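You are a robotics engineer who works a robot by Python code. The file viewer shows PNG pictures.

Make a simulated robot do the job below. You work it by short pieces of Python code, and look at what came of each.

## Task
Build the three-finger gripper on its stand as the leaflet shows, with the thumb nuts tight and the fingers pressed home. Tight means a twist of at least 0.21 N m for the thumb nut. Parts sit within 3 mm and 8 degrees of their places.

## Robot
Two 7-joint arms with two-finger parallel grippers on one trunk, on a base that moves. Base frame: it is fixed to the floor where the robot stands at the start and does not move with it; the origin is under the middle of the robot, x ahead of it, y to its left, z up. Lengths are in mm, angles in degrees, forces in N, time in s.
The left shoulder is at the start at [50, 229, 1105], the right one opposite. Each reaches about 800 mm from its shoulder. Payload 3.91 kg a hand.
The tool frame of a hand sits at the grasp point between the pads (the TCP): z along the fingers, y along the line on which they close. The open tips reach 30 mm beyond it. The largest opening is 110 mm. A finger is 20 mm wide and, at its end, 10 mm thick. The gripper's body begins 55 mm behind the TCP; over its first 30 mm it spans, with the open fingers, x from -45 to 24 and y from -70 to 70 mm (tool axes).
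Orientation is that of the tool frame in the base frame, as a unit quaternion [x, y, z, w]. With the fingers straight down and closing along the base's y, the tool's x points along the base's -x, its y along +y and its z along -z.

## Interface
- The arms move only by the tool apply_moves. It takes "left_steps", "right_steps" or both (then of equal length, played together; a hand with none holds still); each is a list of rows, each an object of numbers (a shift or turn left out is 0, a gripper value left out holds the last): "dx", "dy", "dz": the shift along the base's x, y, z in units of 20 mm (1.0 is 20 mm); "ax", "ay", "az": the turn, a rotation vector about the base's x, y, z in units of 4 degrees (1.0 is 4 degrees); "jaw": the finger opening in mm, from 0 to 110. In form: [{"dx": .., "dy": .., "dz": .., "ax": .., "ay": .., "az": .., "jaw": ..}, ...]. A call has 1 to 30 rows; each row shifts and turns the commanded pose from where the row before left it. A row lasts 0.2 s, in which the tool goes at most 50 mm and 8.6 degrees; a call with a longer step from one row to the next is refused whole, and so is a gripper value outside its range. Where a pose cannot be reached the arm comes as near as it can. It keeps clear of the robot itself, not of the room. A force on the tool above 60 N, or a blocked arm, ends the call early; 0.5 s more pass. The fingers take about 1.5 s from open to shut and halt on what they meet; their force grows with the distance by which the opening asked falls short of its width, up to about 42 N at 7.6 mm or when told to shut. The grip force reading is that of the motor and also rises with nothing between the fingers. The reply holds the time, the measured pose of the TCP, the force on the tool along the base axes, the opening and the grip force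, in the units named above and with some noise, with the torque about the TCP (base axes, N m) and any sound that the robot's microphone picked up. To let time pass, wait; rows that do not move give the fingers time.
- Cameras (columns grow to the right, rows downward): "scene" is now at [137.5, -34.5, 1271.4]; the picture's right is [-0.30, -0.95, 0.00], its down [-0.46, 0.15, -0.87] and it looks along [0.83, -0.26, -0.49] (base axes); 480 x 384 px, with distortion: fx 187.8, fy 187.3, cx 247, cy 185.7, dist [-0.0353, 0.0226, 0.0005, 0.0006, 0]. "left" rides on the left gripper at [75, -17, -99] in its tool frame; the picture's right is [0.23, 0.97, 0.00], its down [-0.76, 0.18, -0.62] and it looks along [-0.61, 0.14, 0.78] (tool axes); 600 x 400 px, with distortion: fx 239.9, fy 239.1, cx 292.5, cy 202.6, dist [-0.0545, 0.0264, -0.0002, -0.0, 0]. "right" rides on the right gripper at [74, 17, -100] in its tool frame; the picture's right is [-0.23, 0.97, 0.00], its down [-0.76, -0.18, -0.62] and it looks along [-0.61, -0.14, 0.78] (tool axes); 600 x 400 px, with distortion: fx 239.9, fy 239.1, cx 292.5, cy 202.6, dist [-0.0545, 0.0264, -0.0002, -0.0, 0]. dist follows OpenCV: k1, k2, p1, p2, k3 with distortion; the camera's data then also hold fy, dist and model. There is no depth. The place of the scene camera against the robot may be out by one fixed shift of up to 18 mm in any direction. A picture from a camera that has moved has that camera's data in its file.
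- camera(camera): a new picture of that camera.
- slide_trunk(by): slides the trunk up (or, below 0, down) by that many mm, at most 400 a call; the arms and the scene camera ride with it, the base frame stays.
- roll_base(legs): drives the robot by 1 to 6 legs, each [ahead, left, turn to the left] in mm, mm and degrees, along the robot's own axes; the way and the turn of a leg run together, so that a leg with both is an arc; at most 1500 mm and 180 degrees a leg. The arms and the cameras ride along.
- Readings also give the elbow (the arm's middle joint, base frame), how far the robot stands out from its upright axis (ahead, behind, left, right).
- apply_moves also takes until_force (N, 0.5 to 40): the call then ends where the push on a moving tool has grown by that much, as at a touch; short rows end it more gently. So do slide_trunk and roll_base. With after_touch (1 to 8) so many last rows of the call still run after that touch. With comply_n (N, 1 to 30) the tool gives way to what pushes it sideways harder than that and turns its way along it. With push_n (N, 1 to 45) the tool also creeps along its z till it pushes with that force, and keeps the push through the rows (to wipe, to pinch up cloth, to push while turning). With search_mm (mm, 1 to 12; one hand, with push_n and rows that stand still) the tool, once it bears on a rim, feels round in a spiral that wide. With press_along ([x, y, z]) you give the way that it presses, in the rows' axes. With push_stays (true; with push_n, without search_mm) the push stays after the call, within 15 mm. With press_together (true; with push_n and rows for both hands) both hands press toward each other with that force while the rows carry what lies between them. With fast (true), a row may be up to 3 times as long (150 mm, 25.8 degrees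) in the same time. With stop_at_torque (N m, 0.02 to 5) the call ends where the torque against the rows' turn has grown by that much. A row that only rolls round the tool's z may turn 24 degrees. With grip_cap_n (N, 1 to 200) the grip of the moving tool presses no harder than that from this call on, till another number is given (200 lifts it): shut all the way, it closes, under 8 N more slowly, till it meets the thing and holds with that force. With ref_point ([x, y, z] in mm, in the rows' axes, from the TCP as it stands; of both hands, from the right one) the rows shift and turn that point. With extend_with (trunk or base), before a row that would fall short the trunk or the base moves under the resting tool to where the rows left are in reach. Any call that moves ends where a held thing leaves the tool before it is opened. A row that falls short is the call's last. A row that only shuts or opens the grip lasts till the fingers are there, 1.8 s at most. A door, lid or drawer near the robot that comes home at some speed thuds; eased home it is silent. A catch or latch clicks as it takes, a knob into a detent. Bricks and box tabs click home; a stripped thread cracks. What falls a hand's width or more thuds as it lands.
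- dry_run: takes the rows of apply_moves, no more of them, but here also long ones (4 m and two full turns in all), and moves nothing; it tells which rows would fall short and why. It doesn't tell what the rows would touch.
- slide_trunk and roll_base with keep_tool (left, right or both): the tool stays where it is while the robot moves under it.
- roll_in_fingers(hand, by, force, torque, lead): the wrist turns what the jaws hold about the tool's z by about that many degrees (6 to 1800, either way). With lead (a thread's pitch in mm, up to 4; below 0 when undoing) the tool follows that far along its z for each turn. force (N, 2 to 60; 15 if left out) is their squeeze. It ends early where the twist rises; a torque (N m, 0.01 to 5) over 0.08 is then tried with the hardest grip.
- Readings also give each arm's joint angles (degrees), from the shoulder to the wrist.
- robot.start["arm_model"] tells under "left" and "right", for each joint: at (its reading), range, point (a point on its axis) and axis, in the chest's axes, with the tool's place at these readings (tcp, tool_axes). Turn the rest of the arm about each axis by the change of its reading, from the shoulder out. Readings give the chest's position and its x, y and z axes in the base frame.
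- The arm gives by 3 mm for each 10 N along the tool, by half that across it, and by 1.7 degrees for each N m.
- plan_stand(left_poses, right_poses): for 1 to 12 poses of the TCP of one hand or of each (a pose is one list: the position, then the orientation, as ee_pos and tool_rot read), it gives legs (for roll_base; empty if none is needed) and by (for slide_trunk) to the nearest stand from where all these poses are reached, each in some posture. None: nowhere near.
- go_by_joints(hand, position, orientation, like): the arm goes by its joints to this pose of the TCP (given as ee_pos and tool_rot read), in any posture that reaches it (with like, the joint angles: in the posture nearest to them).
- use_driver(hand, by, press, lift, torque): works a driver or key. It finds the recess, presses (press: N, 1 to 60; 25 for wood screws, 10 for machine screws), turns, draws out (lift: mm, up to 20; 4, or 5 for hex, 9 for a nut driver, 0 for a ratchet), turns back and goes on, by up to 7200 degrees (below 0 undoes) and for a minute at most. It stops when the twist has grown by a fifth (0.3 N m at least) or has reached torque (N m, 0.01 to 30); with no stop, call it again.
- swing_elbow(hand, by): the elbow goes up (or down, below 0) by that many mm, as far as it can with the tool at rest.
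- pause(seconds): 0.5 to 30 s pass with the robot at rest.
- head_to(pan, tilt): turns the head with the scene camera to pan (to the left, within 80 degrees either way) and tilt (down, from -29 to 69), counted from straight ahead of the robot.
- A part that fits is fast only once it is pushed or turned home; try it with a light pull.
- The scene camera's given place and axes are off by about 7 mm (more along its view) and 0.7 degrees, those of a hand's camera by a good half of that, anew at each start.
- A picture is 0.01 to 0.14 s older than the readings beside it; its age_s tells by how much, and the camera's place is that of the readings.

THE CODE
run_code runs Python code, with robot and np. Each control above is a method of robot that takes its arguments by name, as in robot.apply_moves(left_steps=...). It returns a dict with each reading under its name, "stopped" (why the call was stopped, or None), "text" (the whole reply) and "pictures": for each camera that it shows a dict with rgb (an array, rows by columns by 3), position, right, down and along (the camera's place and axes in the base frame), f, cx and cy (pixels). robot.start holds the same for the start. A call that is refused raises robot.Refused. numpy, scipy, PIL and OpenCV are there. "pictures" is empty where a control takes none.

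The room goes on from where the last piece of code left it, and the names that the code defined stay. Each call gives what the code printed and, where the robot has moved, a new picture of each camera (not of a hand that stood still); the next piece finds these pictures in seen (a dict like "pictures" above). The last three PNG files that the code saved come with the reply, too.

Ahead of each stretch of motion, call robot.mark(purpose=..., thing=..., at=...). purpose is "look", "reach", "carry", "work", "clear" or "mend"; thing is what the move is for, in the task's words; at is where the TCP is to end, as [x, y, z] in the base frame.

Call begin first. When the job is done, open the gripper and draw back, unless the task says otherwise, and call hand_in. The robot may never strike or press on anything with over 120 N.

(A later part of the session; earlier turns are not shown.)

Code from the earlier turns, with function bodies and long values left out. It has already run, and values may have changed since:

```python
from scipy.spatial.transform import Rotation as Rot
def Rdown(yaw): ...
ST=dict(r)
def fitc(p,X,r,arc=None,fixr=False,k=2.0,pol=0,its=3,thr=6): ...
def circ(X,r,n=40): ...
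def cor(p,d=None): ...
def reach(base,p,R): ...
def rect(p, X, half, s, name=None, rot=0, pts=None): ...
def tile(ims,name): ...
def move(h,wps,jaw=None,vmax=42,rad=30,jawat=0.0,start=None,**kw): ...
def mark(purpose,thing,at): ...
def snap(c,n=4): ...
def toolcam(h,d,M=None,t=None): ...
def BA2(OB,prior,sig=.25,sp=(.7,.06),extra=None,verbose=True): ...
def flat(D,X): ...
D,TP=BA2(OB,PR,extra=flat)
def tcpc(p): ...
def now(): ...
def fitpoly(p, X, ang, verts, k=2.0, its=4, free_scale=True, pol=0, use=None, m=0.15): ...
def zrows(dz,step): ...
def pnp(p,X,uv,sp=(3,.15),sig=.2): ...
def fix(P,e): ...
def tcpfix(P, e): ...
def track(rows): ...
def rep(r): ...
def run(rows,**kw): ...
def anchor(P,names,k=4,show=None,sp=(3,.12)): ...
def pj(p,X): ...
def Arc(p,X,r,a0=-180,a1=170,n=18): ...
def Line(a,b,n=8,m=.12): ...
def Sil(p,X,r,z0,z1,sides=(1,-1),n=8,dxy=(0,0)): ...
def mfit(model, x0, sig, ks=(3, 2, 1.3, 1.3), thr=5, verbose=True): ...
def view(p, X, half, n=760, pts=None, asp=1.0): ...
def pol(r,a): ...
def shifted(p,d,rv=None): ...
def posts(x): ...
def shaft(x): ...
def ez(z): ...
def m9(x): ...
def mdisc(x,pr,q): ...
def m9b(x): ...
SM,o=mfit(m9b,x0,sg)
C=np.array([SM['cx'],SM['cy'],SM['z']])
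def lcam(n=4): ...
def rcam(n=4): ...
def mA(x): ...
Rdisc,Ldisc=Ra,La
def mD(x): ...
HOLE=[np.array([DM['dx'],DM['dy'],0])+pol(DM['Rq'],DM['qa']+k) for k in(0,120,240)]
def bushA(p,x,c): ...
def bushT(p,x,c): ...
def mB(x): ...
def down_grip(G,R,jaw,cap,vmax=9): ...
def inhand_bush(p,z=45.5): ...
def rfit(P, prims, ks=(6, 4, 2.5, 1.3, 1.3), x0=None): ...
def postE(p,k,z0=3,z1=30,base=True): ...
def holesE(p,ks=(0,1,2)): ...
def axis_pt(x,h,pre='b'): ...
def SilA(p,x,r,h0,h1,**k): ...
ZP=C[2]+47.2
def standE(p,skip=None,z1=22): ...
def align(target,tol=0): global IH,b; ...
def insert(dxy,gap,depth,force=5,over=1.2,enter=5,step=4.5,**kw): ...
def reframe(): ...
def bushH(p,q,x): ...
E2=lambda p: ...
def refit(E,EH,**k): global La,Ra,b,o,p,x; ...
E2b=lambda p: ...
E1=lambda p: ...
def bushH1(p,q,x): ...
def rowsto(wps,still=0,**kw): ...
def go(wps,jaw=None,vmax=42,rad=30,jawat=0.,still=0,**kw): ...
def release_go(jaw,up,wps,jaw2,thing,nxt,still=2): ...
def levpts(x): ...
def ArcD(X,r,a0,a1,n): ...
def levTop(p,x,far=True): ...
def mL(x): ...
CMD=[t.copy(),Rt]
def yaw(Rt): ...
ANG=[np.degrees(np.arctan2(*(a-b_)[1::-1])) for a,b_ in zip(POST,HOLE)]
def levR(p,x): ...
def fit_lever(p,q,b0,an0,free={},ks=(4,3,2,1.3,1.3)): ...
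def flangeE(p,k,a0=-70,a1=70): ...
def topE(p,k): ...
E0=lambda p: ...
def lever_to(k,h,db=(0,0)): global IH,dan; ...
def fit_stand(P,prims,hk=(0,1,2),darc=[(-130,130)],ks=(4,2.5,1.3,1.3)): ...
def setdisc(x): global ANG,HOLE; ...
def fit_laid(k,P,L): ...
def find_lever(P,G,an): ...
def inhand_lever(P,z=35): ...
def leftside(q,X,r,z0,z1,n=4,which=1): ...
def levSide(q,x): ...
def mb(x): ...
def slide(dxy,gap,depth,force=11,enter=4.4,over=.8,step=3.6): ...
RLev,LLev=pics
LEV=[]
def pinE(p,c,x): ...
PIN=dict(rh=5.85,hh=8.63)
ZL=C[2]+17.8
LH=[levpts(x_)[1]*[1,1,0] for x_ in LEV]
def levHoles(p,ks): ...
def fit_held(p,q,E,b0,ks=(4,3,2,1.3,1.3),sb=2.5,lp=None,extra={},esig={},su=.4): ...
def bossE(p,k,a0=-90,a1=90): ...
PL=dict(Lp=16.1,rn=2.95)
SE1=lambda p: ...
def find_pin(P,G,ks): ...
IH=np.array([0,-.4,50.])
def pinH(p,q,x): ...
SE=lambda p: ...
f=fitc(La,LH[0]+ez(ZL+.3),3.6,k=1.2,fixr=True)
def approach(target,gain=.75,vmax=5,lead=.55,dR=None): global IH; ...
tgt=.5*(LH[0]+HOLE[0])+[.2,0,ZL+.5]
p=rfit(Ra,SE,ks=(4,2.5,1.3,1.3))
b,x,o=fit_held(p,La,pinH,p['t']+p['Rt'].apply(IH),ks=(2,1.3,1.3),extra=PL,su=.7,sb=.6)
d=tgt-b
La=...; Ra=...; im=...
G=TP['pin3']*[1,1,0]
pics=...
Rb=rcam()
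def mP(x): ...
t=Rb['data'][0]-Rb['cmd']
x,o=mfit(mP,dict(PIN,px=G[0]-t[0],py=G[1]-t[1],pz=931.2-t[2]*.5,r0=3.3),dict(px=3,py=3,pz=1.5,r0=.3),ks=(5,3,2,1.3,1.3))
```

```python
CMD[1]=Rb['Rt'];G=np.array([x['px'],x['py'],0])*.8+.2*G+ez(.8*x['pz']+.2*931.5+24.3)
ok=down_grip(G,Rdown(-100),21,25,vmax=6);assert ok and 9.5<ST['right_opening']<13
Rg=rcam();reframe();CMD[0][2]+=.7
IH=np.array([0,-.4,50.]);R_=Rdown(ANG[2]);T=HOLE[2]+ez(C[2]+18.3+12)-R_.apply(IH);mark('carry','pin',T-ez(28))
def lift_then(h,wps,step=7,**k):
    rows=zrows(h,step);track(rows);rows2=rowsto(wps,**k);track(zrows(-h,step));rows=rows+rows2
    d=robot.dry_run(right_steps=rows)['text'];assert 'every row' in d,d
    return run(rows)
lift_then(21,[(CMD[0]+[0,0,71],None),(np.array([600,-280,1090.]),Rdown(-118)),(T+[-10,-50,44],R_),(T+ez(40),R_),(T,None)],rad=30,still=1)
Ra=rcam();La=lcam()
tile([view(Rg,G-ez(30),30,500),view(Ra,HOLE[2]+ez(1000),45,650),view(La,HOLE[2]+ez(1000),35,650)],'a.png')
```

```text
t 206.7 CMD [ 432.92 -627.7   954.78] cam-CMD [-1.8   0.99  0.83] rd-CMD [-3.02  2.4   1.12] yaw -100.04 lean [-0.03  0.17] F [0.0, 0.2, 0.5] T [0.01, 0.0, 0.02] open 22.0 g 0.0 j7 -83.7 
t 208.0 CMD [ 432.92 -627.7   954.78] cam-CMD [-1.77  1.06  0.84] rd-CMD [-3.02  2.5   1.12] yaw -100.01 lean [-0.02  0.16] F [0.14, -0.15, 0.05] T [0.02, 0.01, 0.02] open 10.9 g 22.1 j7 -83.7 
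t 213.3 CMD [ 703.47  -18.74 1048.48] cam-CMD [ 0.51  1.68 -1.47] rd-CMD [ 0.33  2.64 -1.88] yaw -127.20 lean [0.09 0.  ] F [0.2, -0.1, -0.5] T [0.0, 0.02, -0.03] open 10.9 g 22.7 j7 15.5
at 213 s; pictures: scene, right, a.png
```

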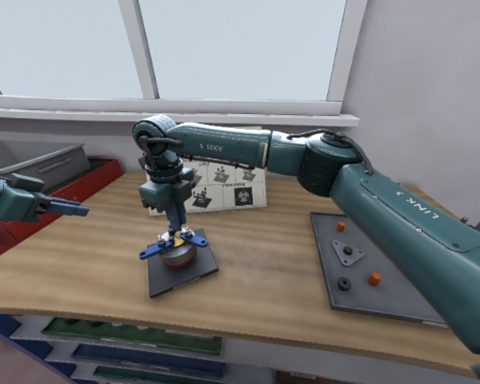

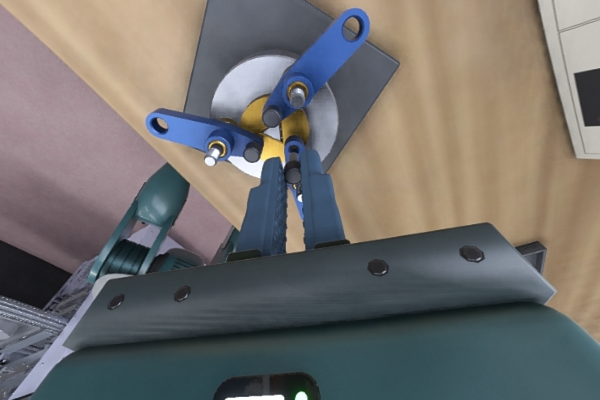

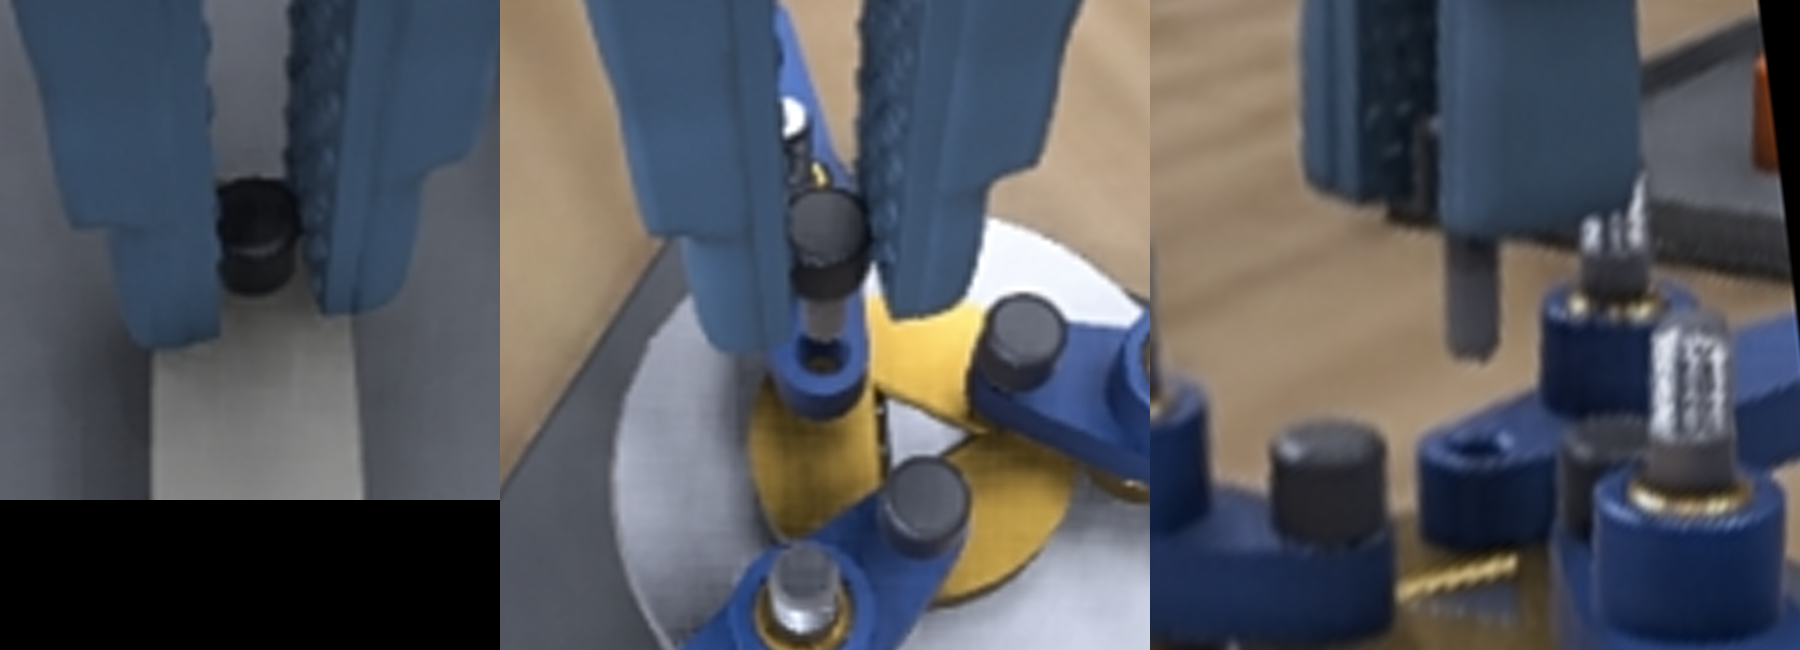

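```python
SE=lambda p:[Arc(p,C,47,-115,-45,10),Arc(p,C,47,-10,60,10)]+topE(p,1)+[Arc(p,LH[2]+ez(ZL),3.65,-100,100,14)]
p=rfit(Ra,SE,ks=(4,2.5,1.3,1.3))
b,x,o=fit_held(p,La,pinH,p['t']+p['Rt'].apply([-1,-.4,50]),ks=(3,2,1.3,1.3),extra=PL,su=.7)
tgt=.5*(LH[2]+HOLE[2])+[0,0,ZL+.5];print(b-tgt)
im=[view(p,HOLE[2]+ez(995),35,500,pts=np.r_[p['pts'],o[0][1]]),view(La,HOLE[2]+ez(995),20,500,pts=np.r_[o[1][1],circ(LH[2]+ez(ZL+.3),3.65,16)])]
tile(im,'a.png')
assert np.hypot(*(b-tgt)[:2])<3.5 and 7<(b-tgt)[2]<14
approach(tgt+ez(3),vmax=4)
SE=lambda p:[Arc(p,C,47,-115,-45,10),Arc(p,C,47,-10,60,10)]+topE(p,1)+[Arc(p,LH[2]+ez(ZL),3.65,-70,70,10)]
Ra=rcam();La=lcam();p=rfit(Ra,SE,ks=(4,2.5,1.3,1.3))
b,x,o=fit_held(p,La,pinH,p['t']+p['Rt'].apply(IH),ks=(2,1.3,1.3),extra=PL,su=.7,sb=.6);d=tgt-b;print(-d)
im=[view(p,HOLE[2]+ez(995),25,500,pts=np.r_[p['pts'],o[0][1]]),view(La,HOLE[2]+ez(995),20,500,pts=np.r_[o[1][1]])]
if np.hypot(*d[:2])<1.3 and -d[2]>.8:
    CMD[0]=p['t'].copy();r=slide(d[:2]*.8,-d[2],16.1,force=7,enter=11.5,over=2);Ra=rcam();La=lcam();im+=[view(Ra,HOLE[2]+ez(990),25,500)]
tile(im,'b.png')
```

```text
fit n 39/44 med 0.16 p80 0.37 rx=0.53(0.34) ry=1.55(0.42) rz=-1.94(0.26) ra=0.01(0.09) rb=0.02(0.10) rc=0.10(0.22)
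fit n 33/36 med 0.20 p80 0.40 bx=703.37(0.13) by=-17.62(0.17) bz=996.96(0.22) ux=-1.24(0.74) uy=-0.45(0.63) lx=-0.00(0.01) lz=0.00(0.01)
in tool [-0.72 -0.36 49.6 ] tcp-CMD [ 0.59  1.47 -1.93]
[ 0.24  0.79 10.48]
t 214.5 CMD [ 703.82  -18.07 1039.08] cam-CMD [-1.56 -3.11 -0.18] rd-CMD [-2.02 -1.03  1.62] yaw -127.28 lean [0. 0.] F [-0.4, 0.2, -0.6] T [0.0, 0.02, 0.02] open 10.9 g 21.9 j7 15.8 
fit n 36/40 med 0.14 p80 0.49 rx=0.20(0.32) ry=-2.39(0.38) rz=1.07(0.23) ra=0.01(0.09) rb=0.01(0.10) rc=0.09(0.19)
fit n 32/36 med 0.19 p80 0.58 bx=703.09(0.14) by=-20.95(0.19) bz=990.57(0.23) ux=-0.65(0.75) uy=-0.57(0.87) lx=-0.00(0.01) lz=0.00(0.01)
in tool [-0.93 -0.5  49.58] tcp-CMD [ 0.25 -2.46  1.07]
[-0.04 -2.54  4.1 ]
at 215 s; pictures: scene, right, a.png, b.png
```

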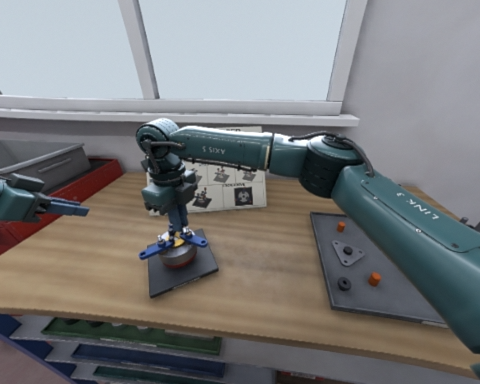

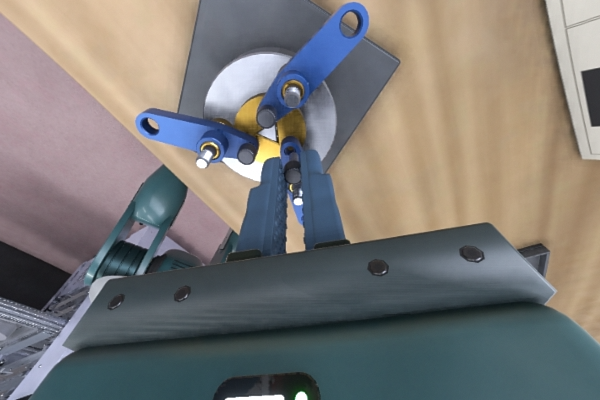

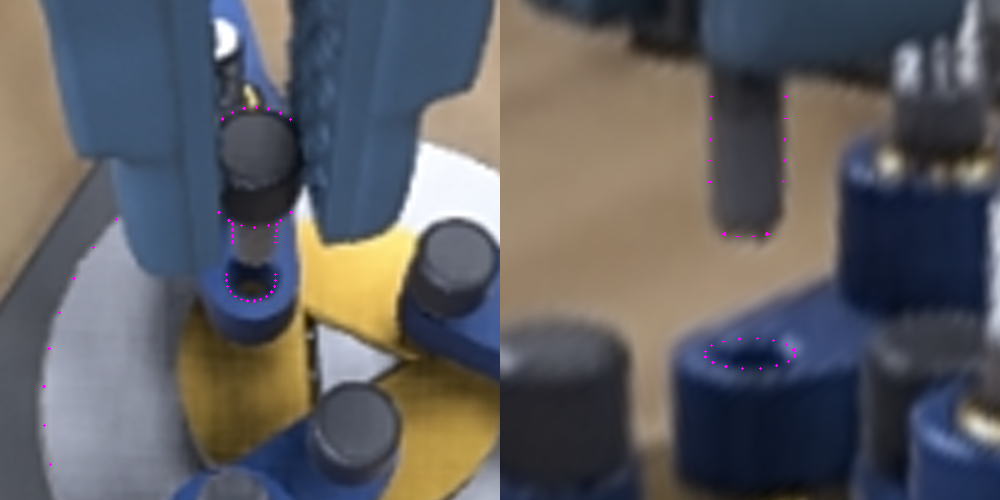

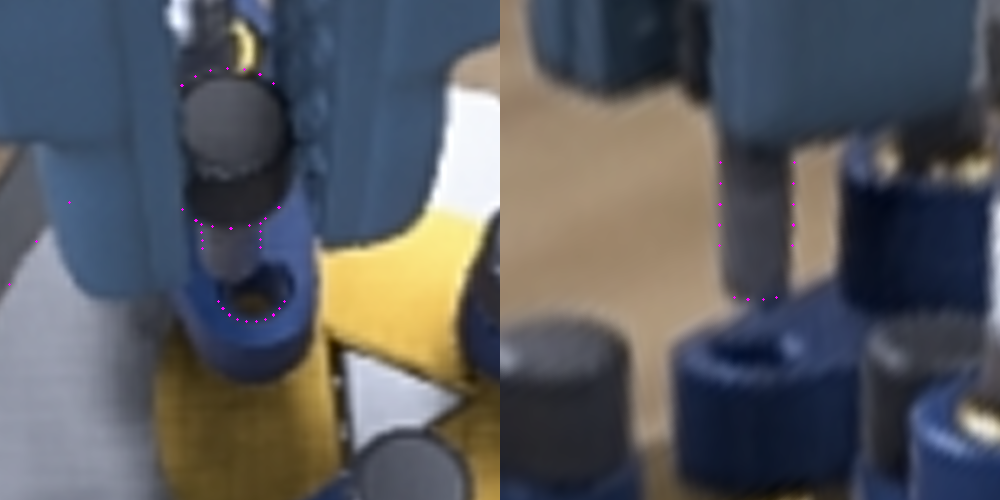

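```python
def nudge(d,gain,dz):
    CMD[0]=p['t'].copy();return run([dict(dx=d[0]*gain/40,dy=d[1]*gain/40,dz=dz/40)]*2,until_force=5)
nudge(d,.75,-1.5)
Ra=rcam();La=lcam();p=rfit(Ra,SE,ks=(4,2.5,1.3,1.3))
b,x,o=fit_held(p,La,pinH,p['t']+p['Rt'].apply(IH),ks=(2,1.3,1.3),extra=PL,su=.7,sb=.6);d=tgt-b;print(-d)
im=[view(p,HOLE[2]+ez(995),25,500,pts=np.r_[p['pts'],o[0][1]]),view(La,HOLE[2]+ez(995),20,500,pts=np.r_[o[1][1]])]
if np.hypot(*d[:2])<1.3 and -d[2]>.8:
    CMD[0]=p['t'].copy();r=slide(d[:2]*.8,-d[2],16.1,force=7,enter=11.5,over=2);Ra=rcam();La=lcam();im+=[view(Ra,HOLE[2]+ez(990),25,500)]
tile(im,'b.png')
```

```text
t 215.3 CMD [ 704.1   -18.62 1038.65] cam-CMD [ 0.53  1.23 -0.05] rd-CMD [-1.2   1.02  0.95] yaw -127.14 lean [ 0.03 -0.04] F [-0.5, -0.2, 0.1] T [0.0, -0.01, 0.01] open 10.9 g 21.9 j7 15.7 
fit n 38/40 med 0.09 p80 0.21 rx=0.03(0.30) ry=0.51(0.35) rz=-0.41(0.19) ra=0.02(0.09) rb=0.01(0.10) rc=0.07(0.15)
Traceback (most recent call last):
  File "code101", line 6, in <module>
    b,x,o=fit_held(p,La,pinH,p['t']+p['Rt'].apply(IH),ks=(2,1.3,1.3),extra=PL,su=.7,sb=.6);d=tgt-b;print(-d)
          ~~~~~~~~^^^^^^^^^^^^^^^^^^^^^^^^^^^^^^^^^^^^^^^^^^^^^^^^^^^^^^^^^^^^^^^^^^^^^^^^
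  File "code90", line 5, in fit_held
    x,o=mfit(m,dict(dict(bx=b0[0],by=b0[1],bz=b0[2],ux=0,uy=0,lx=0,lz=0),**extra),dict(bx=sb,by=sb,bz=sb,ux=su,uy=su,lx=.3 if lp else .01,lz=.2 if lp else .01,**esig),ks=ks)
        ~~~~^^^^^^^^^^^^^^^^^^^^^^^^^^^^^^^^^^^^^^^^^^^^^^^^^^^^^^^^^^^^^^^^^^^^^^^^^^^^^^^^^^^^^^^^^^^^^^^^^^^^^^^^^^^^^^^^^^^^^^^^^^^^^^^^^^^^^^^^^^^^^^^^^^^^^^^^^^^^^^^^^
  File "code35", line 26, in mfit
    s=least_squares(f,v,loss='cauchy' if k<2.5 else 'soft_l1',f_scale=1.0 if k<1.9 else 2.,x_scale=np.minimum(sg,1));v=s.x
  File "code35", line 25, in f
    def f(v): return np.r_[np.concatenate([((pj(p,X)-q)*n).sum(1)*w/.3 for (p,X,T),(q,n,w) in zip(ev(v),ob)]),(v-v0)/sg]
                                             ~~~~~~~^~
ValueError: operands could not be broadcast together with shapes (14,2) (10,2)
at 215 s; pictures: scene
```

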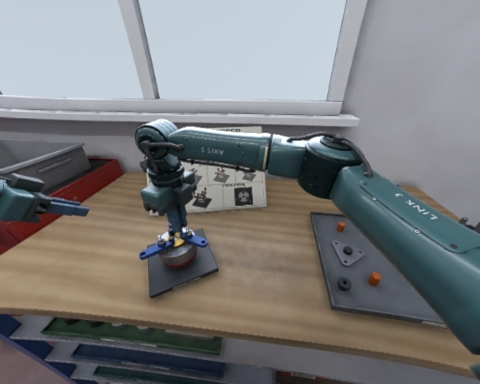

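```python
def pinH(p,q,x):
    L=x['Lp']
    return [SilA(p,x,x['rn'],2,7,n=4),Arc(p,axis_pt(x,L+.3),5.85,-50,50,7),Arc(p,axis_pt(x,L+9),5.85,135,225,7)],[SilA(q,x,x['rn'],4,11,n=5)]
b,x,o=fit_held(p,La,pinH,p['t']+p['Rt'].apply(IH),ks=(2,1.3,1.3),extra=PL,su=.7,sb=.4);d=tgt-b;print(-d)
im=[view(p,HOLE[2]+ez(995),25,500,pts=np.r_[p['pts'],o[0][1]]),view(La,HOLE[2]+ez(995),20,500,pts=np.r_[o[1][1]])]
if np.hypot(*d[:2])<1.3 and -d[2]>.8:
    CMD[0]=p['t'].copy();r=slide(d[:2]*.8,-d[2],16.1,force=7,enter=11.5,over=2);Ra=rcam();La=lcam();im+=[view(Ra,HOLE[2]+ez(990),25,500)]
tile(im,'b.png')
```

```text
fit n 27/32 med 0.20 p80 0.54 bx=703.41(0.12) by=-18.40(0.19) bz=989.70(0.37) ux=-0.08(0.61) uy=-0.06(0.63) lx=-0.00(0.01) lz=-0.00(0.01)
in tool [-0.67 -0.46 48.53] tcp-CMD [ 0.07  0.48 -0.42]
[0.27 0.01 3.23]
t 218.9 CMD [ 703.95  -18.15 1016.91] cam-CMD [-0.97  0.17  3.71] rd-CMD [-1.65  0.85  4.39] yaw -127.29 lean [0.14 0.05] F [0.5, 0.9, 2.5] T [0.0, -0.01, 0.02] open 10.9 g 22.2 j7 16.1 
went down 18.3 of 19.3
at 219 s; pictures: scene, right, b.png
```

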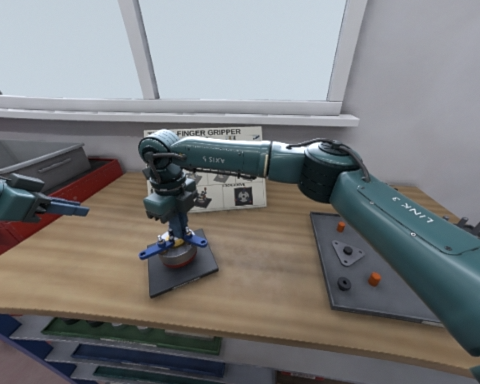

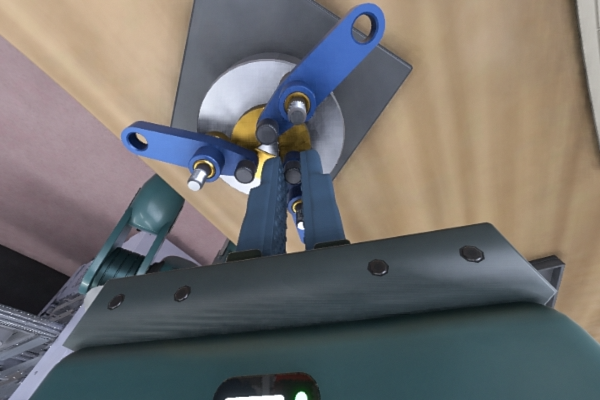

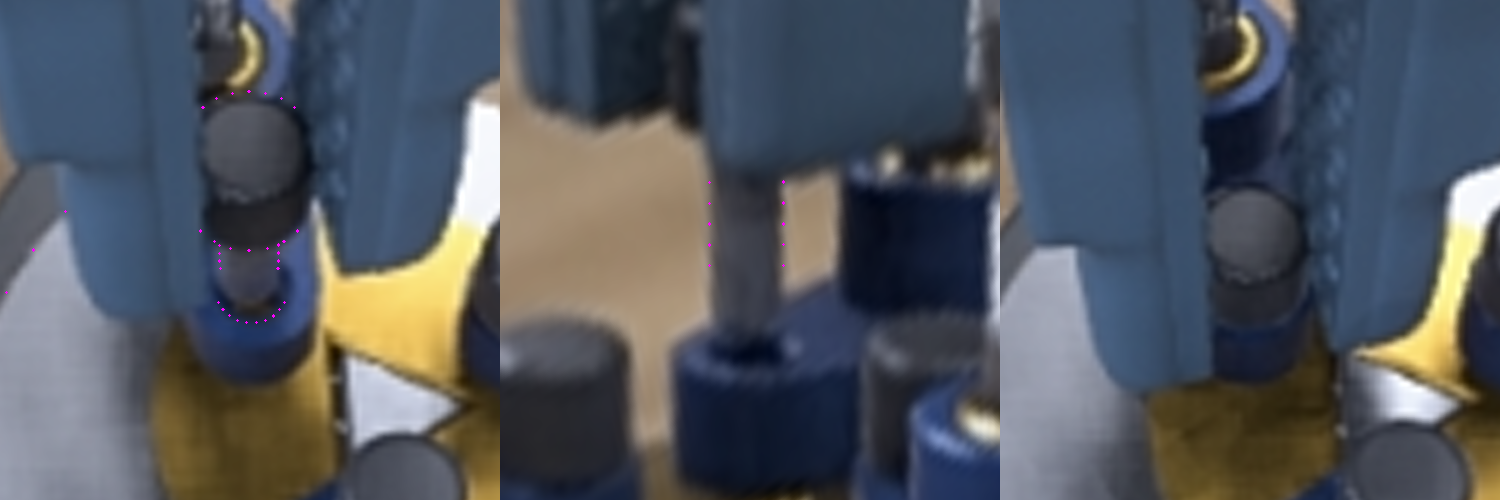

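```python
CMD[0][2]+=2
G=(TP['plate1']+TP['plate2']+TP['plate3'])/3*[1,1,0]
pics=release_go(15.5,52,[(CMD[0]+[-25,-130,56],Rdown(-118)),(G+[0,10,1020],Rdown(-104)),(G+ez(990),None),(G+ez(964),None)],36,'pin','cover plate',still=1)
Rb=rcam()
def plateE(p,x,ks=(0,1,2)):
    c=np.array([x['bx'],x['by'],x['bz']]);E=[]
    for k in ks:
        u=pol(36,x['an']+120*k);u[2]=np.radians(x.get('gx',0))*u[0]+np.radians(x.get('gy',0))*u[1];E.append(Arc(p,c+u,x['rq'],n=14,a1=154))
    return E
def mPl(x):
    c=np.array([x['bx'],x['by'],x['bz']]);return [(Rb,plateE(Rb,x)+[Arc(Rb,c+ez(x['hk']),x['rk'],100,260,10),Arc(Rb,c,x['rk'],-60,60,8)])]
t=Rb['data'][0]-Rb['cmd'];x,o=mfit(mPl,dict(bx=G[0]-t[0],by=G[1]-t[1],bz=908.2-t[2]*.5,an=16,rq=4.6,hk=9,rk=11),dict(bx=3,by=3,bz=2,an=2,rq=.2,hk=2,rk=1),ks=(5,3,2,1.3,1.3))
tile([view(pics[0],C+ez(15),60,600),view(pics[1],C+ez(15),50,600),view(Rb,G+ez(910),55,600,pts=o[0][1])],'a.png')
```

```text
t 220.5 CMD [ 703.95  -18.15 1070.91] cam-CMD [-1.6  -0.98 -0.69] rd-CMD [-1.55  1.65 -0.81] yaw -127.25 lean [0.1  0.11] F [1.0, 0.3, -0.4] T [0.02, 0.01, 0.0] open 15.2 g 0.0 j7 15.2 
t 223.8 CMD [ 610.87 -445.96  964.  ] cam-CMD [-1.61  3.56  0.35] rd-CMD [0.03 4.46 1.9 ] yaw -103.94 lean [0.11 0.25] F [0.8, 0.2, 0.4] T [0.01, -0.02, -0.05] open 36.0 g 0.1 j7 -40.0 
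fit n 60/60 med 0.10 p80 0.20 bx=611.87(0.07) by=-449.02(0.13) bz=907.91(0.29) an=15.95(0.09) rq=4.50(0.04) hk=11.09(0.33) rk=10.68(0.10)
at 224 s; pictures: scene, right, a.png
```

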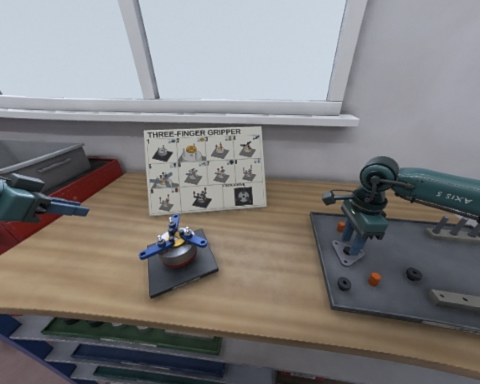

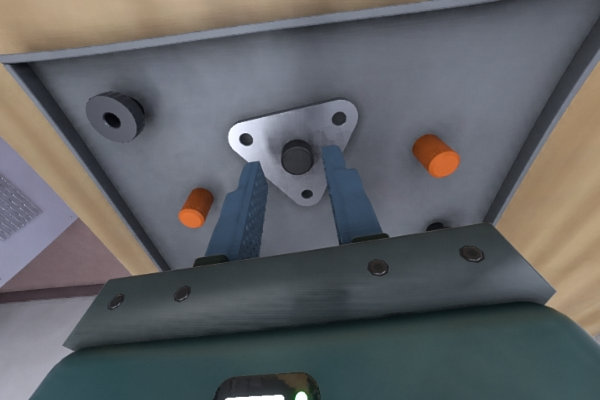

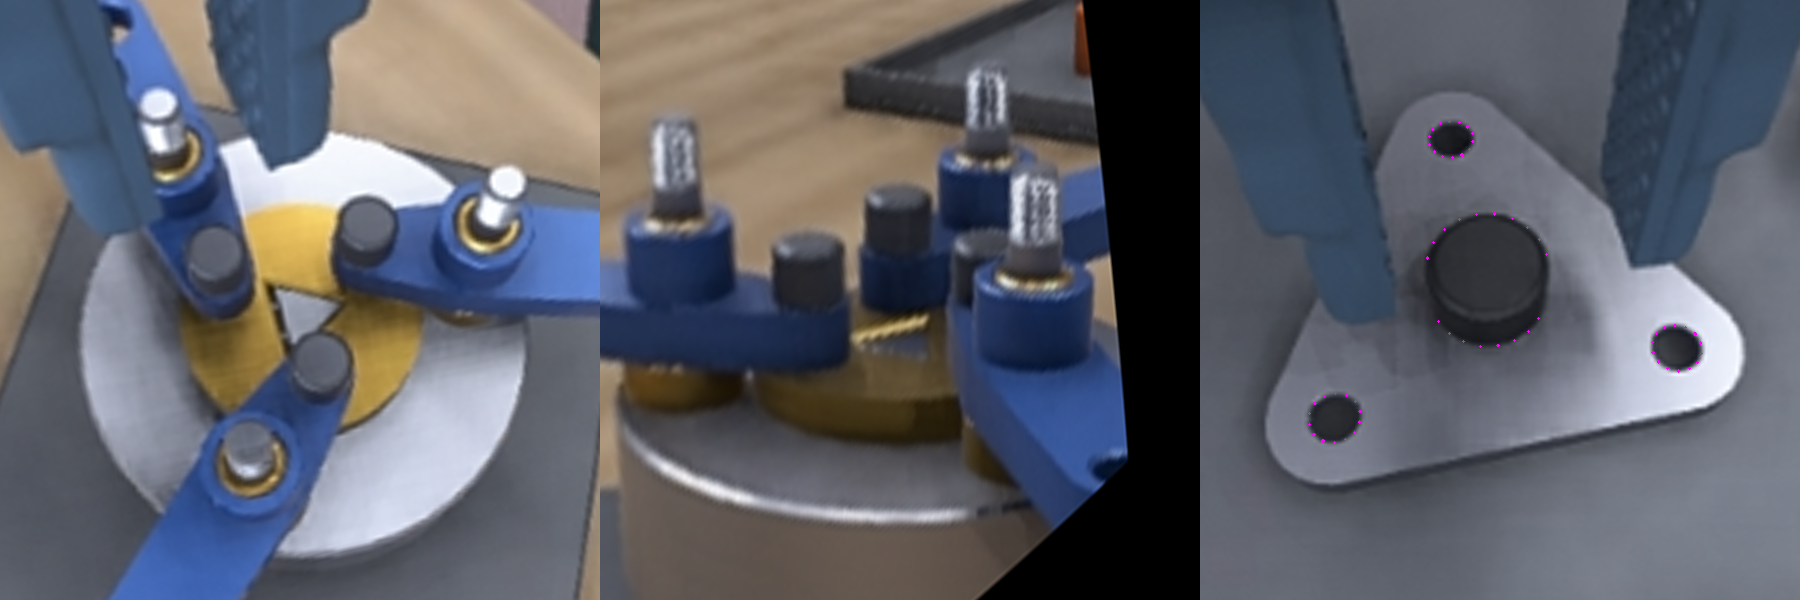

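```python
PLT=dict(rq=4.5,hk=11.1,rk=10.7)
CMD[1]=Rb['Rt'];G=np.array([x['bx'],x['by'],0])*.8+.2*G+ez(x['bz']+34.5)
ok=down_grip(G,Rdown(x['an']-120),30,30,vmax=7);assert ok and 19.5<ST['right_opening']<23.5
Rg=rcam()
def mPl(x): return [(Rg,plateE(Rg,x))]
c=Rg['cmd']+Rg['Rt'].apply([0,-.4,34.5]);x,o=mfit(mPl,dict(PLT,bx=c[0],by=c[1],bz=c[2],an=x['an']),dict(bx=2,by=2,bz=2,an=2),ks=(5,3,2,1.3,1.3))
IH=Rg['Rt'].inv().apply(np.array([x['bx'],x['by'],x['bz']])-Rg['cmd']);dan=x['an']-120-yaw(Rg['Rt']);print(IH,dan);im=[view(Rg,c,55,600,pts=o[0][1])]
assert np.linalg.norm(IH-[0,-.4,34.5])<4 and abs(dan)<4
reframe();R_=Rdown(SM['a']-120-dan);T=C*[1,1,0]+ez(ZP+5+10)-R_.apply(IH);mark('carry','cover plate',T-ez(26))
go([(CMD[0]+[0,0,105],None),(T+[-20,-130,22],R_),(T+ez(18),R_),(T,None)],rad=35,still=1)
Ra=rcam();La=lcam()
tile(im+[view(Ra,C+ez(50),60,600),view(La,C+ez(45),60,600)],'a.png')
```

```text
t 225.3 CMD [ 611.67 -448.4   942.41] cam-CMD [0.65 0.5  1.59] rd-CMD [0.33 2.9  1.89] yaw -103.95 lean [ 0.09 -0.22] F [0.5, -0.6, 0.2] T [0.01, 0.01, -0.02] open 30.2 g 0.0 j7 -40.5 
t 226.4 CMD [ 611.67 -448.4   942.41] cam-CMD [0.61 0.37 1.49] rd-CMD [0.33 2.8  1.79] yaw -103.94 lean [ 0.11 -0.23] F [0.29, 0.11, -0.17] T [-0.02, 0.03, 0.01] open 20.8 g 24.8 j7 -40.5 
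fit n 42/42 med 0.11 p80 0.29 bx=611.48(0.07) by=-447.83(0.11) bz=907.04(0.22) an=15.76(0.09)
[ 0.59 -0.39 35.37] -0.2680633046139178
t 230.3 CMD [ 700.56   -2.03 1065.75] cam-CMD [-0.29  0.29 -0.06] rd-CMD [-0.66  2.03  0.55] yaw -106.42 lean [0.4  0.13] F [-0.4, 1.3, -1.2] T [0.04, 0.01, 0.02] open 20.8 g 24.3 j7 -5.0
at 230 s; pictures: scene, right, a.png
```

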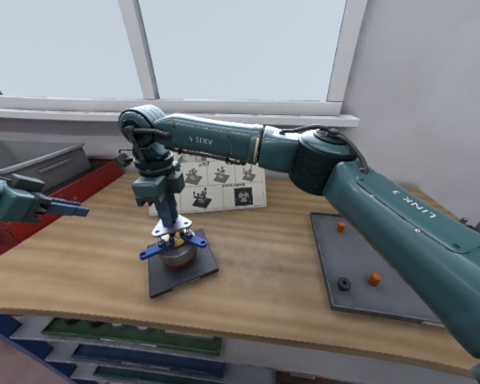

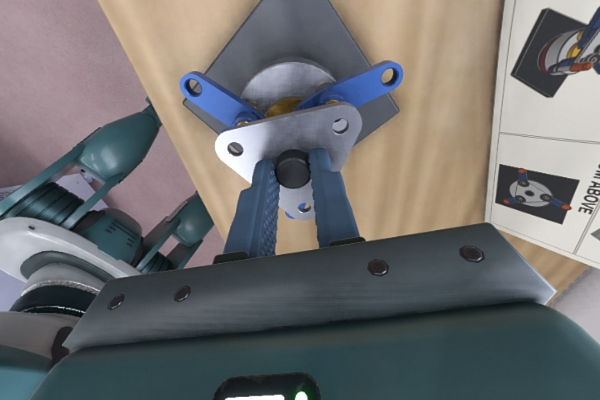

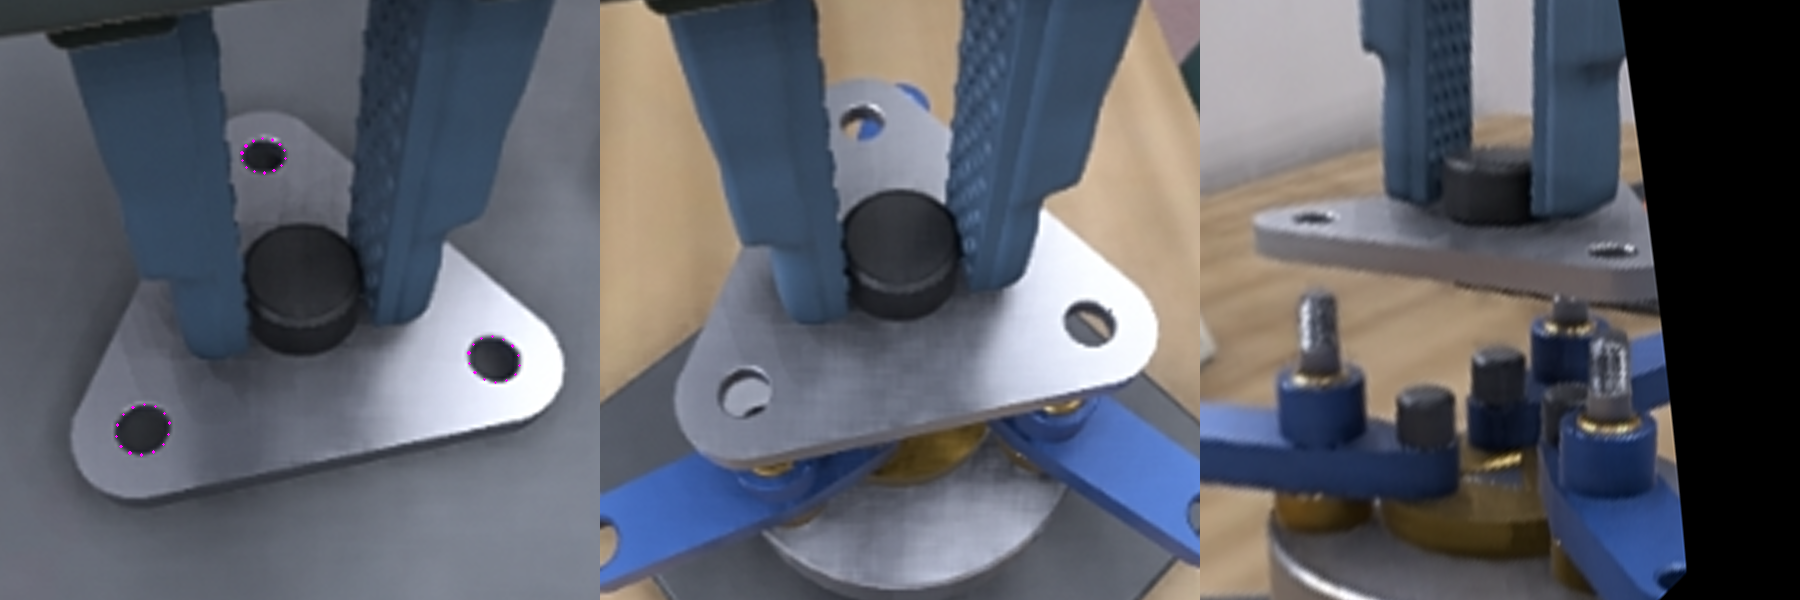

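```python
def baseE(p,x,segs):
    c=np.array([x['qx'],x['qy'],x['qz']]);E=[]
    for k,t0,t1 in segs:
        n=pol(1,x['qn']+90*k);tv=pol(1,x['qn']+90*k+90);h=x['h0'] if k%2==0 else x['h1_'];hh=x['h1_'] if k%2==0 else x['h0']
        low=(p['position']-(c+n*h))@n>0
        zz=ez(-x['qt']) if low else 0
        E.append(Line(c+n*h+tv*hh*t0+zz,c+n*h+tv*hh*t1+zz,max(3,int(8*(t1-t0))),0))
    return E
pA=rfit(Rdisc,lambda p:postE(p,0)+postE(p,1)+postE(p,2)+holesE(p)+[Arc(p,C,47,-85,85,24)])
pB=fit_stand(RLev,lambda p:[Arc(p,C,47,-125,-55,10),Arc(p,C,47,10,75,10),Arc(p,C,47,135,165,5)]+topE(p,0)+topE(p,2)+topE(p,1),hk=(),darc=[(-130,-30),(30,70)])
BS=dict(qx=C[0],qy=C[1],qz=910,qn=13.3,h0=77,h1_=77,qt=9)
def mQ(x): return [(pA,baseE(pA,x,[(1,-.8,.8),(3,-.3,.9),(2,0,.8)])),(pB,baseE(pB,x,[(1,-.9,-.3),(1,.5,.9),(2,-.9,.2),(0,-.2,.3)]))]
x,o=mfit(mQ,BS,dict(qx=1,qy=1,qz=3,qn=1,h0=3,h1_=3,qt=2),ks=(5,3,2,1.3))
tile([view(q,C-ez(40),120,800,pts=X) for q,X in o],'a.png');BS=x
```

```text
fit n 127/129 med 0.11 p80 0.29 rx=-0.69(0.45) ry=0.07(0.33) rz=-1.03(0.34) ra=0.01(0.09) rb=-0.06(0.14) rc=0.06(0.08)
fit n 65/69 med 0.14 p80 0.29 rx=3.62(0.25) ry=-1.96(0.33) rz=-0.57(0.20) ra=0.09(0.10) rb=0.00(0.07) rc=0.05(0.09) dx=700.47(0.15) dy=-2.11(0.20) qa=38.40(2.00) rq=3.80(0.30)
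fit n 43/46 med 0.09 p80 0.18 qx=700.42(0.17) qy=-1.34(0.09) qz=910.24(0.69) qn=13.29(0.09) h0=79.81(0.22) h1_=79.61(0.25) qt=9.00(2.00)
at 230 s; pictures: a.png
```

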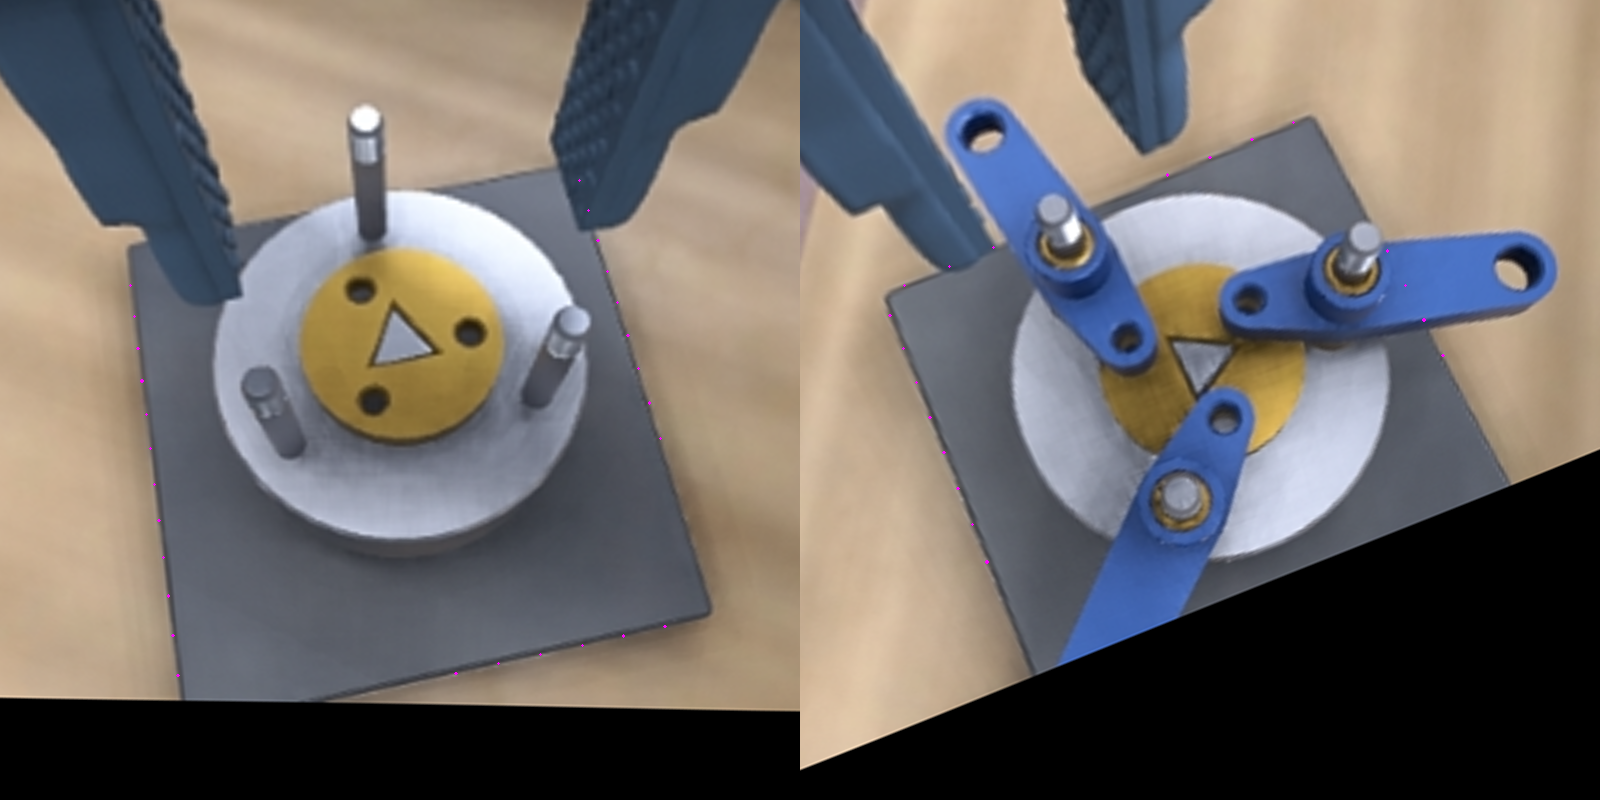

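```python
def baseVis(P):
    t,Rt=P['data'];q=shifted(P,.45*(t-P['cmd'])+.35*(P['tcp']['right'][0]-[.5,.3,1.3]-P['cmd']))
    X,T=map(np.concatenate,zip(*[Line(*(lambda c,n,tv:(c+n*79.7-tv*76,c+n*79.7+tv*76))(np.array([C[0],C[1],910.2]),pol(1,13.29+90*k),pol(1,103.29+90*k)),24,0) for k in range(4)]))
    N=np.c_[T[:,1],-T[:,0],0*T[:,0]];far=((q['position']-X)*N).sum(1)<-3;ok=far.copy();im=P['rgb'].astype(float)
    for s in(-3,0,3):
      for dd,wood in((6,True),(-6,False)):
        uv=pj(q,X+dd*N+s*T).round().astype(int);ins=(uv[:,0]>2)&(uv[:,0]<597)&(uv[:,1]>2)&(uv[:,1]<397);uv=np.clip(uv,0,[599,399]);c=im[uv[:,1],uv[:,0]];rb=(c[:,0]-c[:,2])/c.sum(1)
        ok&=ins&((rb>.05) if wood else (rb<.0)&(rb>-.07)&(c.sum(1)<420))
    return X[ok],T[ok]
BV=baseVis(Ra);print(len(BV[0]))
SE=lambda p:[BV,Arc(p,C,47,-45,45,12)]
p=rfit(Ra,SE,ks=(4,2.5,1.3,1.3))
def fit_plate(p,q,c,an):
    def m(x):
        c=np.array([x['bx'],x['by'],x['bz']])
        def hp(k): u=pol(36,x['an']+120*k);u[2]=np.radians(x['gx'])*u[0]+np.radians(x['gy'])*u[1];return c+u
        return [(p,plateE(p,x)),(q,[Arc(q,hp(0),4.5,n=10,a1=144),Arc(q,hp(1),4.5,n=10,a1=144),leftside(q,hp(0),x['re'],hp(0)[2]-4,hp(0)[2]-1,3),leftside(q,c,10.7,c[2]+1,c[2]+4,3)])]
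    x,o=mfit(m,dict(PLT,bx=c[0],by=c[1],bz=c[2],an=an,gx=0,gy=0,re=13),dict(bx=2,by=2,bz=2,an=1,gx=.7,gy=.7,re=1),ks=(3,2,1.3,1.3));b=np.array([x['bx'],x['by'],x['bz']])
    print('in tool',p['Rt'].inv().apply(b-p['t']),'tcp-CMD',p['t']-CMD[0],'off',b-C*[1,1,0]-ez(ZP+5),x['an']-SM['a']);return b,x,o
b,x,o=fit_plate(p,La,p['t']+p['Rt'].apply(IH),yaw(p['Rt'])+120+dan)
tile([view(p,C+ez(10),110,800,pts=np.r_[p['pts'],o[0][1]]),view(La,C+ez(50),55,800,pts=o[1][1])],'a.png')
```

```text
34
fit n 45/46 med 0.07 p80 0.19 rx=-2.24(0.58) ry=-2.43(0.56) rz=0.38(0.23) ra=0.33(0.12) rb=-0.42(0.12) rc=-0.02(0.08)
fit n 60/68 med 0.20 p80 0.51 bx=699.30(0.07) by=-3.10(0.09) bz=1029.74(0.13) an=13.28(0.12) gx=0.31(0.22) gy=0.87(0.24) re=13.28(0.23)
in tool [ 0.47 -0.3  35.77] tcp-CMD [-1.55 -1.87 -0.25] off [-1.05 -1.75  9.36] 0.01895266481809621
at 230 s; pictures: a.png
```

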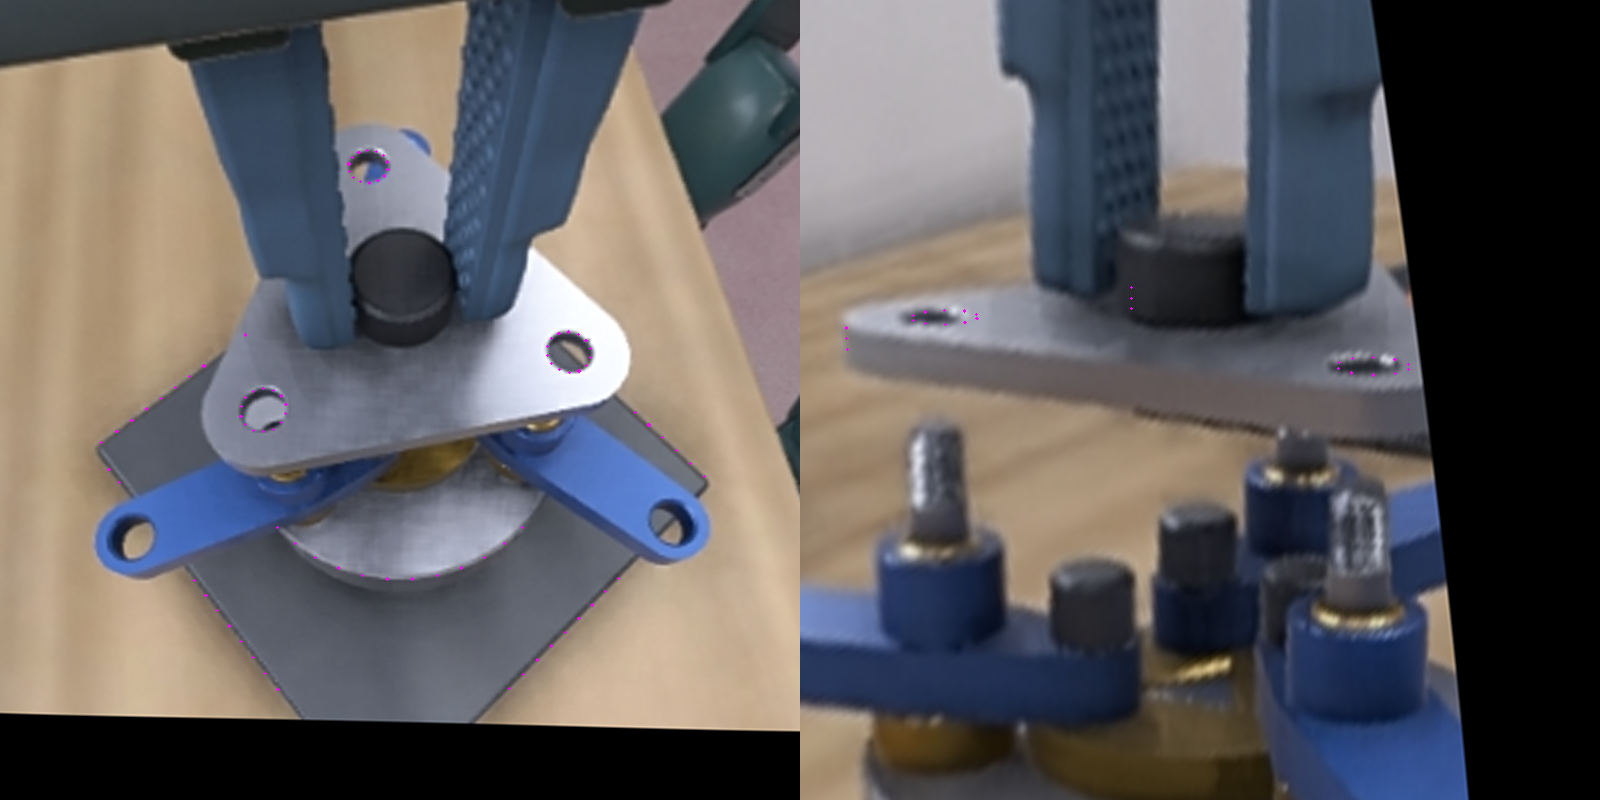

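```python
c=Rg['cmd']+Rg['Rt'].apply(IH)
def mo(x):
    c=np.array([x['bx'],x['by'],x['bz']]);return [(Rg,plateE(Rg,x)+[ArcD(c+pol(36,x['an']+120*k),x['re'],x['an']+120*k-45,x['an']+120*k+45,7) for k in(2,)]+[Arc(Rg,c+pol(36,x['an']+120*k),x['re'],a0,a1,6) for k,a0,a1 in((0,80,140),(1,-140,-80))]+[Arc(Rg,c+ez(x['hk']),x['rk'],120,240,10),Arc(Rg,c+ez(.3),x['rk'],-50,50,8)])]
xx,oo=mfit(mo,dict(PLT,bx=c[0],by=c[1],bz=c[2],an=15.8,re=12),dict(bx=1,by=1,bz=1,an=1,re=2,rk=.5,hk=1),ks=(3,2,1.3))
PLT['re']=xx['re']
def joint_plate(P,q,anch,c,an,dz=0):
    def m(x):
        p=shifted(P,[x['rx'],x['ry'],x['rz']],[x['ra'],x['rb'],x['rc']]);c=np.array([x['bx'],x['by'],x['bz']])
        def hp(k): u=pol(36,x['an']+120*k);u[2]=np.radians(x['gx'])*u[0]+np.radians(x['gy'])*u[1];return c+u
        return [(p,anch(p)+plateE(p,x)),(q,[leftside(q,hp(0),x['re'],hp(0)[2]-4,hp(0)[2]-1,5),leftside(q,c,10.8,c[2]+1,c[2]+4,3),Arc(q,hp(0)-ez(5),x['re'],-80,-30,5),Arc(q,hp(1)-ez(5),x['re'],-30,10,5),Arc(q,c+ez(.3),10.8,-60,10,5)])]
    t,Rt=P['data'];d=.45*(t-P['cmd'])+.35*(P['tcp']['right'][0]-[.5,.3,1.3]-P['cmd']);c=c+d
    x,o=mfit(m,dict(PLT,rx=d[0],ry=d[1],rz=d[2],ra=0,rb=0,rc=0,bx=c[0],by=c[1],bz=c[2],an=an,gx=0,gy=0),dict(rx=1.5,ry=1.5,rz=1.5,ra=.07,rb=.07,rc=.12,bx=2,by=2,bz=2,an=1,gx=.5,gy=.5),ks=(4,3,2,1.3,1.3))
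    p=o[0][0];dR=Rot.from_rotvec(np.radians([x['ra'],x['rb'],x['rc']]));p['Rt']=dR*P['Rt'];p['t']=p['position']+dR.apply(P['cmd']-P['position'])
    b=np.array([x['bx'],x['by'],x['bz']]);print('in tool',p['Rt'].inv().apply(b-p['t']),'tcp-CMD',p['t']-CMD[0],'off',b-C*[1,1,0]-ez(ZP+5),x['an']-SM['a']);return p,b,x,o
p,b,x,o=joint_plate(Ra,La,lambda p:[BV],Ra['cmd']+Ra['Rt'].apply(IH),yaw(Ra['Rt'])+120+dan)
tile([view(p,C+ez(10),110,800,pts=np.r_[o[0][1],circ(C,47),circ(levpts(LEV[0])[2]+ez(9.5),5.3),circ(levpts(LEV[1])[2]+ez(9.5),5.3)]),view(La,C+ez(50),55,800,pts=o[1][1])],'a.png')
```

```text
fit n 72/79 med 0.10 p80 0.22 bx=611.48(0.06) by=-447.80(0.10) bz=907.10(0.21) an=15.74(0.08) re=11.92(0.15) rk=10.68(0.09) hk=10.93(0.24)
fit n 96/99 med 0.10 p80 0.30 rx=-0.32(0.29) ry=1.62(0.73) rz=-0.97(0.21) ra=-0.55(0.16) rb=0.00(0.05) rc=0.01(0.08) bx=700.24(0.13) by=-1.06(0.40) bz=1029.70(0.17) an=13.35(0.14) gx=0.07(0.20) gy=-0.14(0.21)
in tool [ 0.49 -0.33 35.7 ] tcp-CMD [-0.32  0.69 -0.34] off [-0.12  0.29  9.32] 0.0919185637461215
at 230 s; pictures: a.png
```

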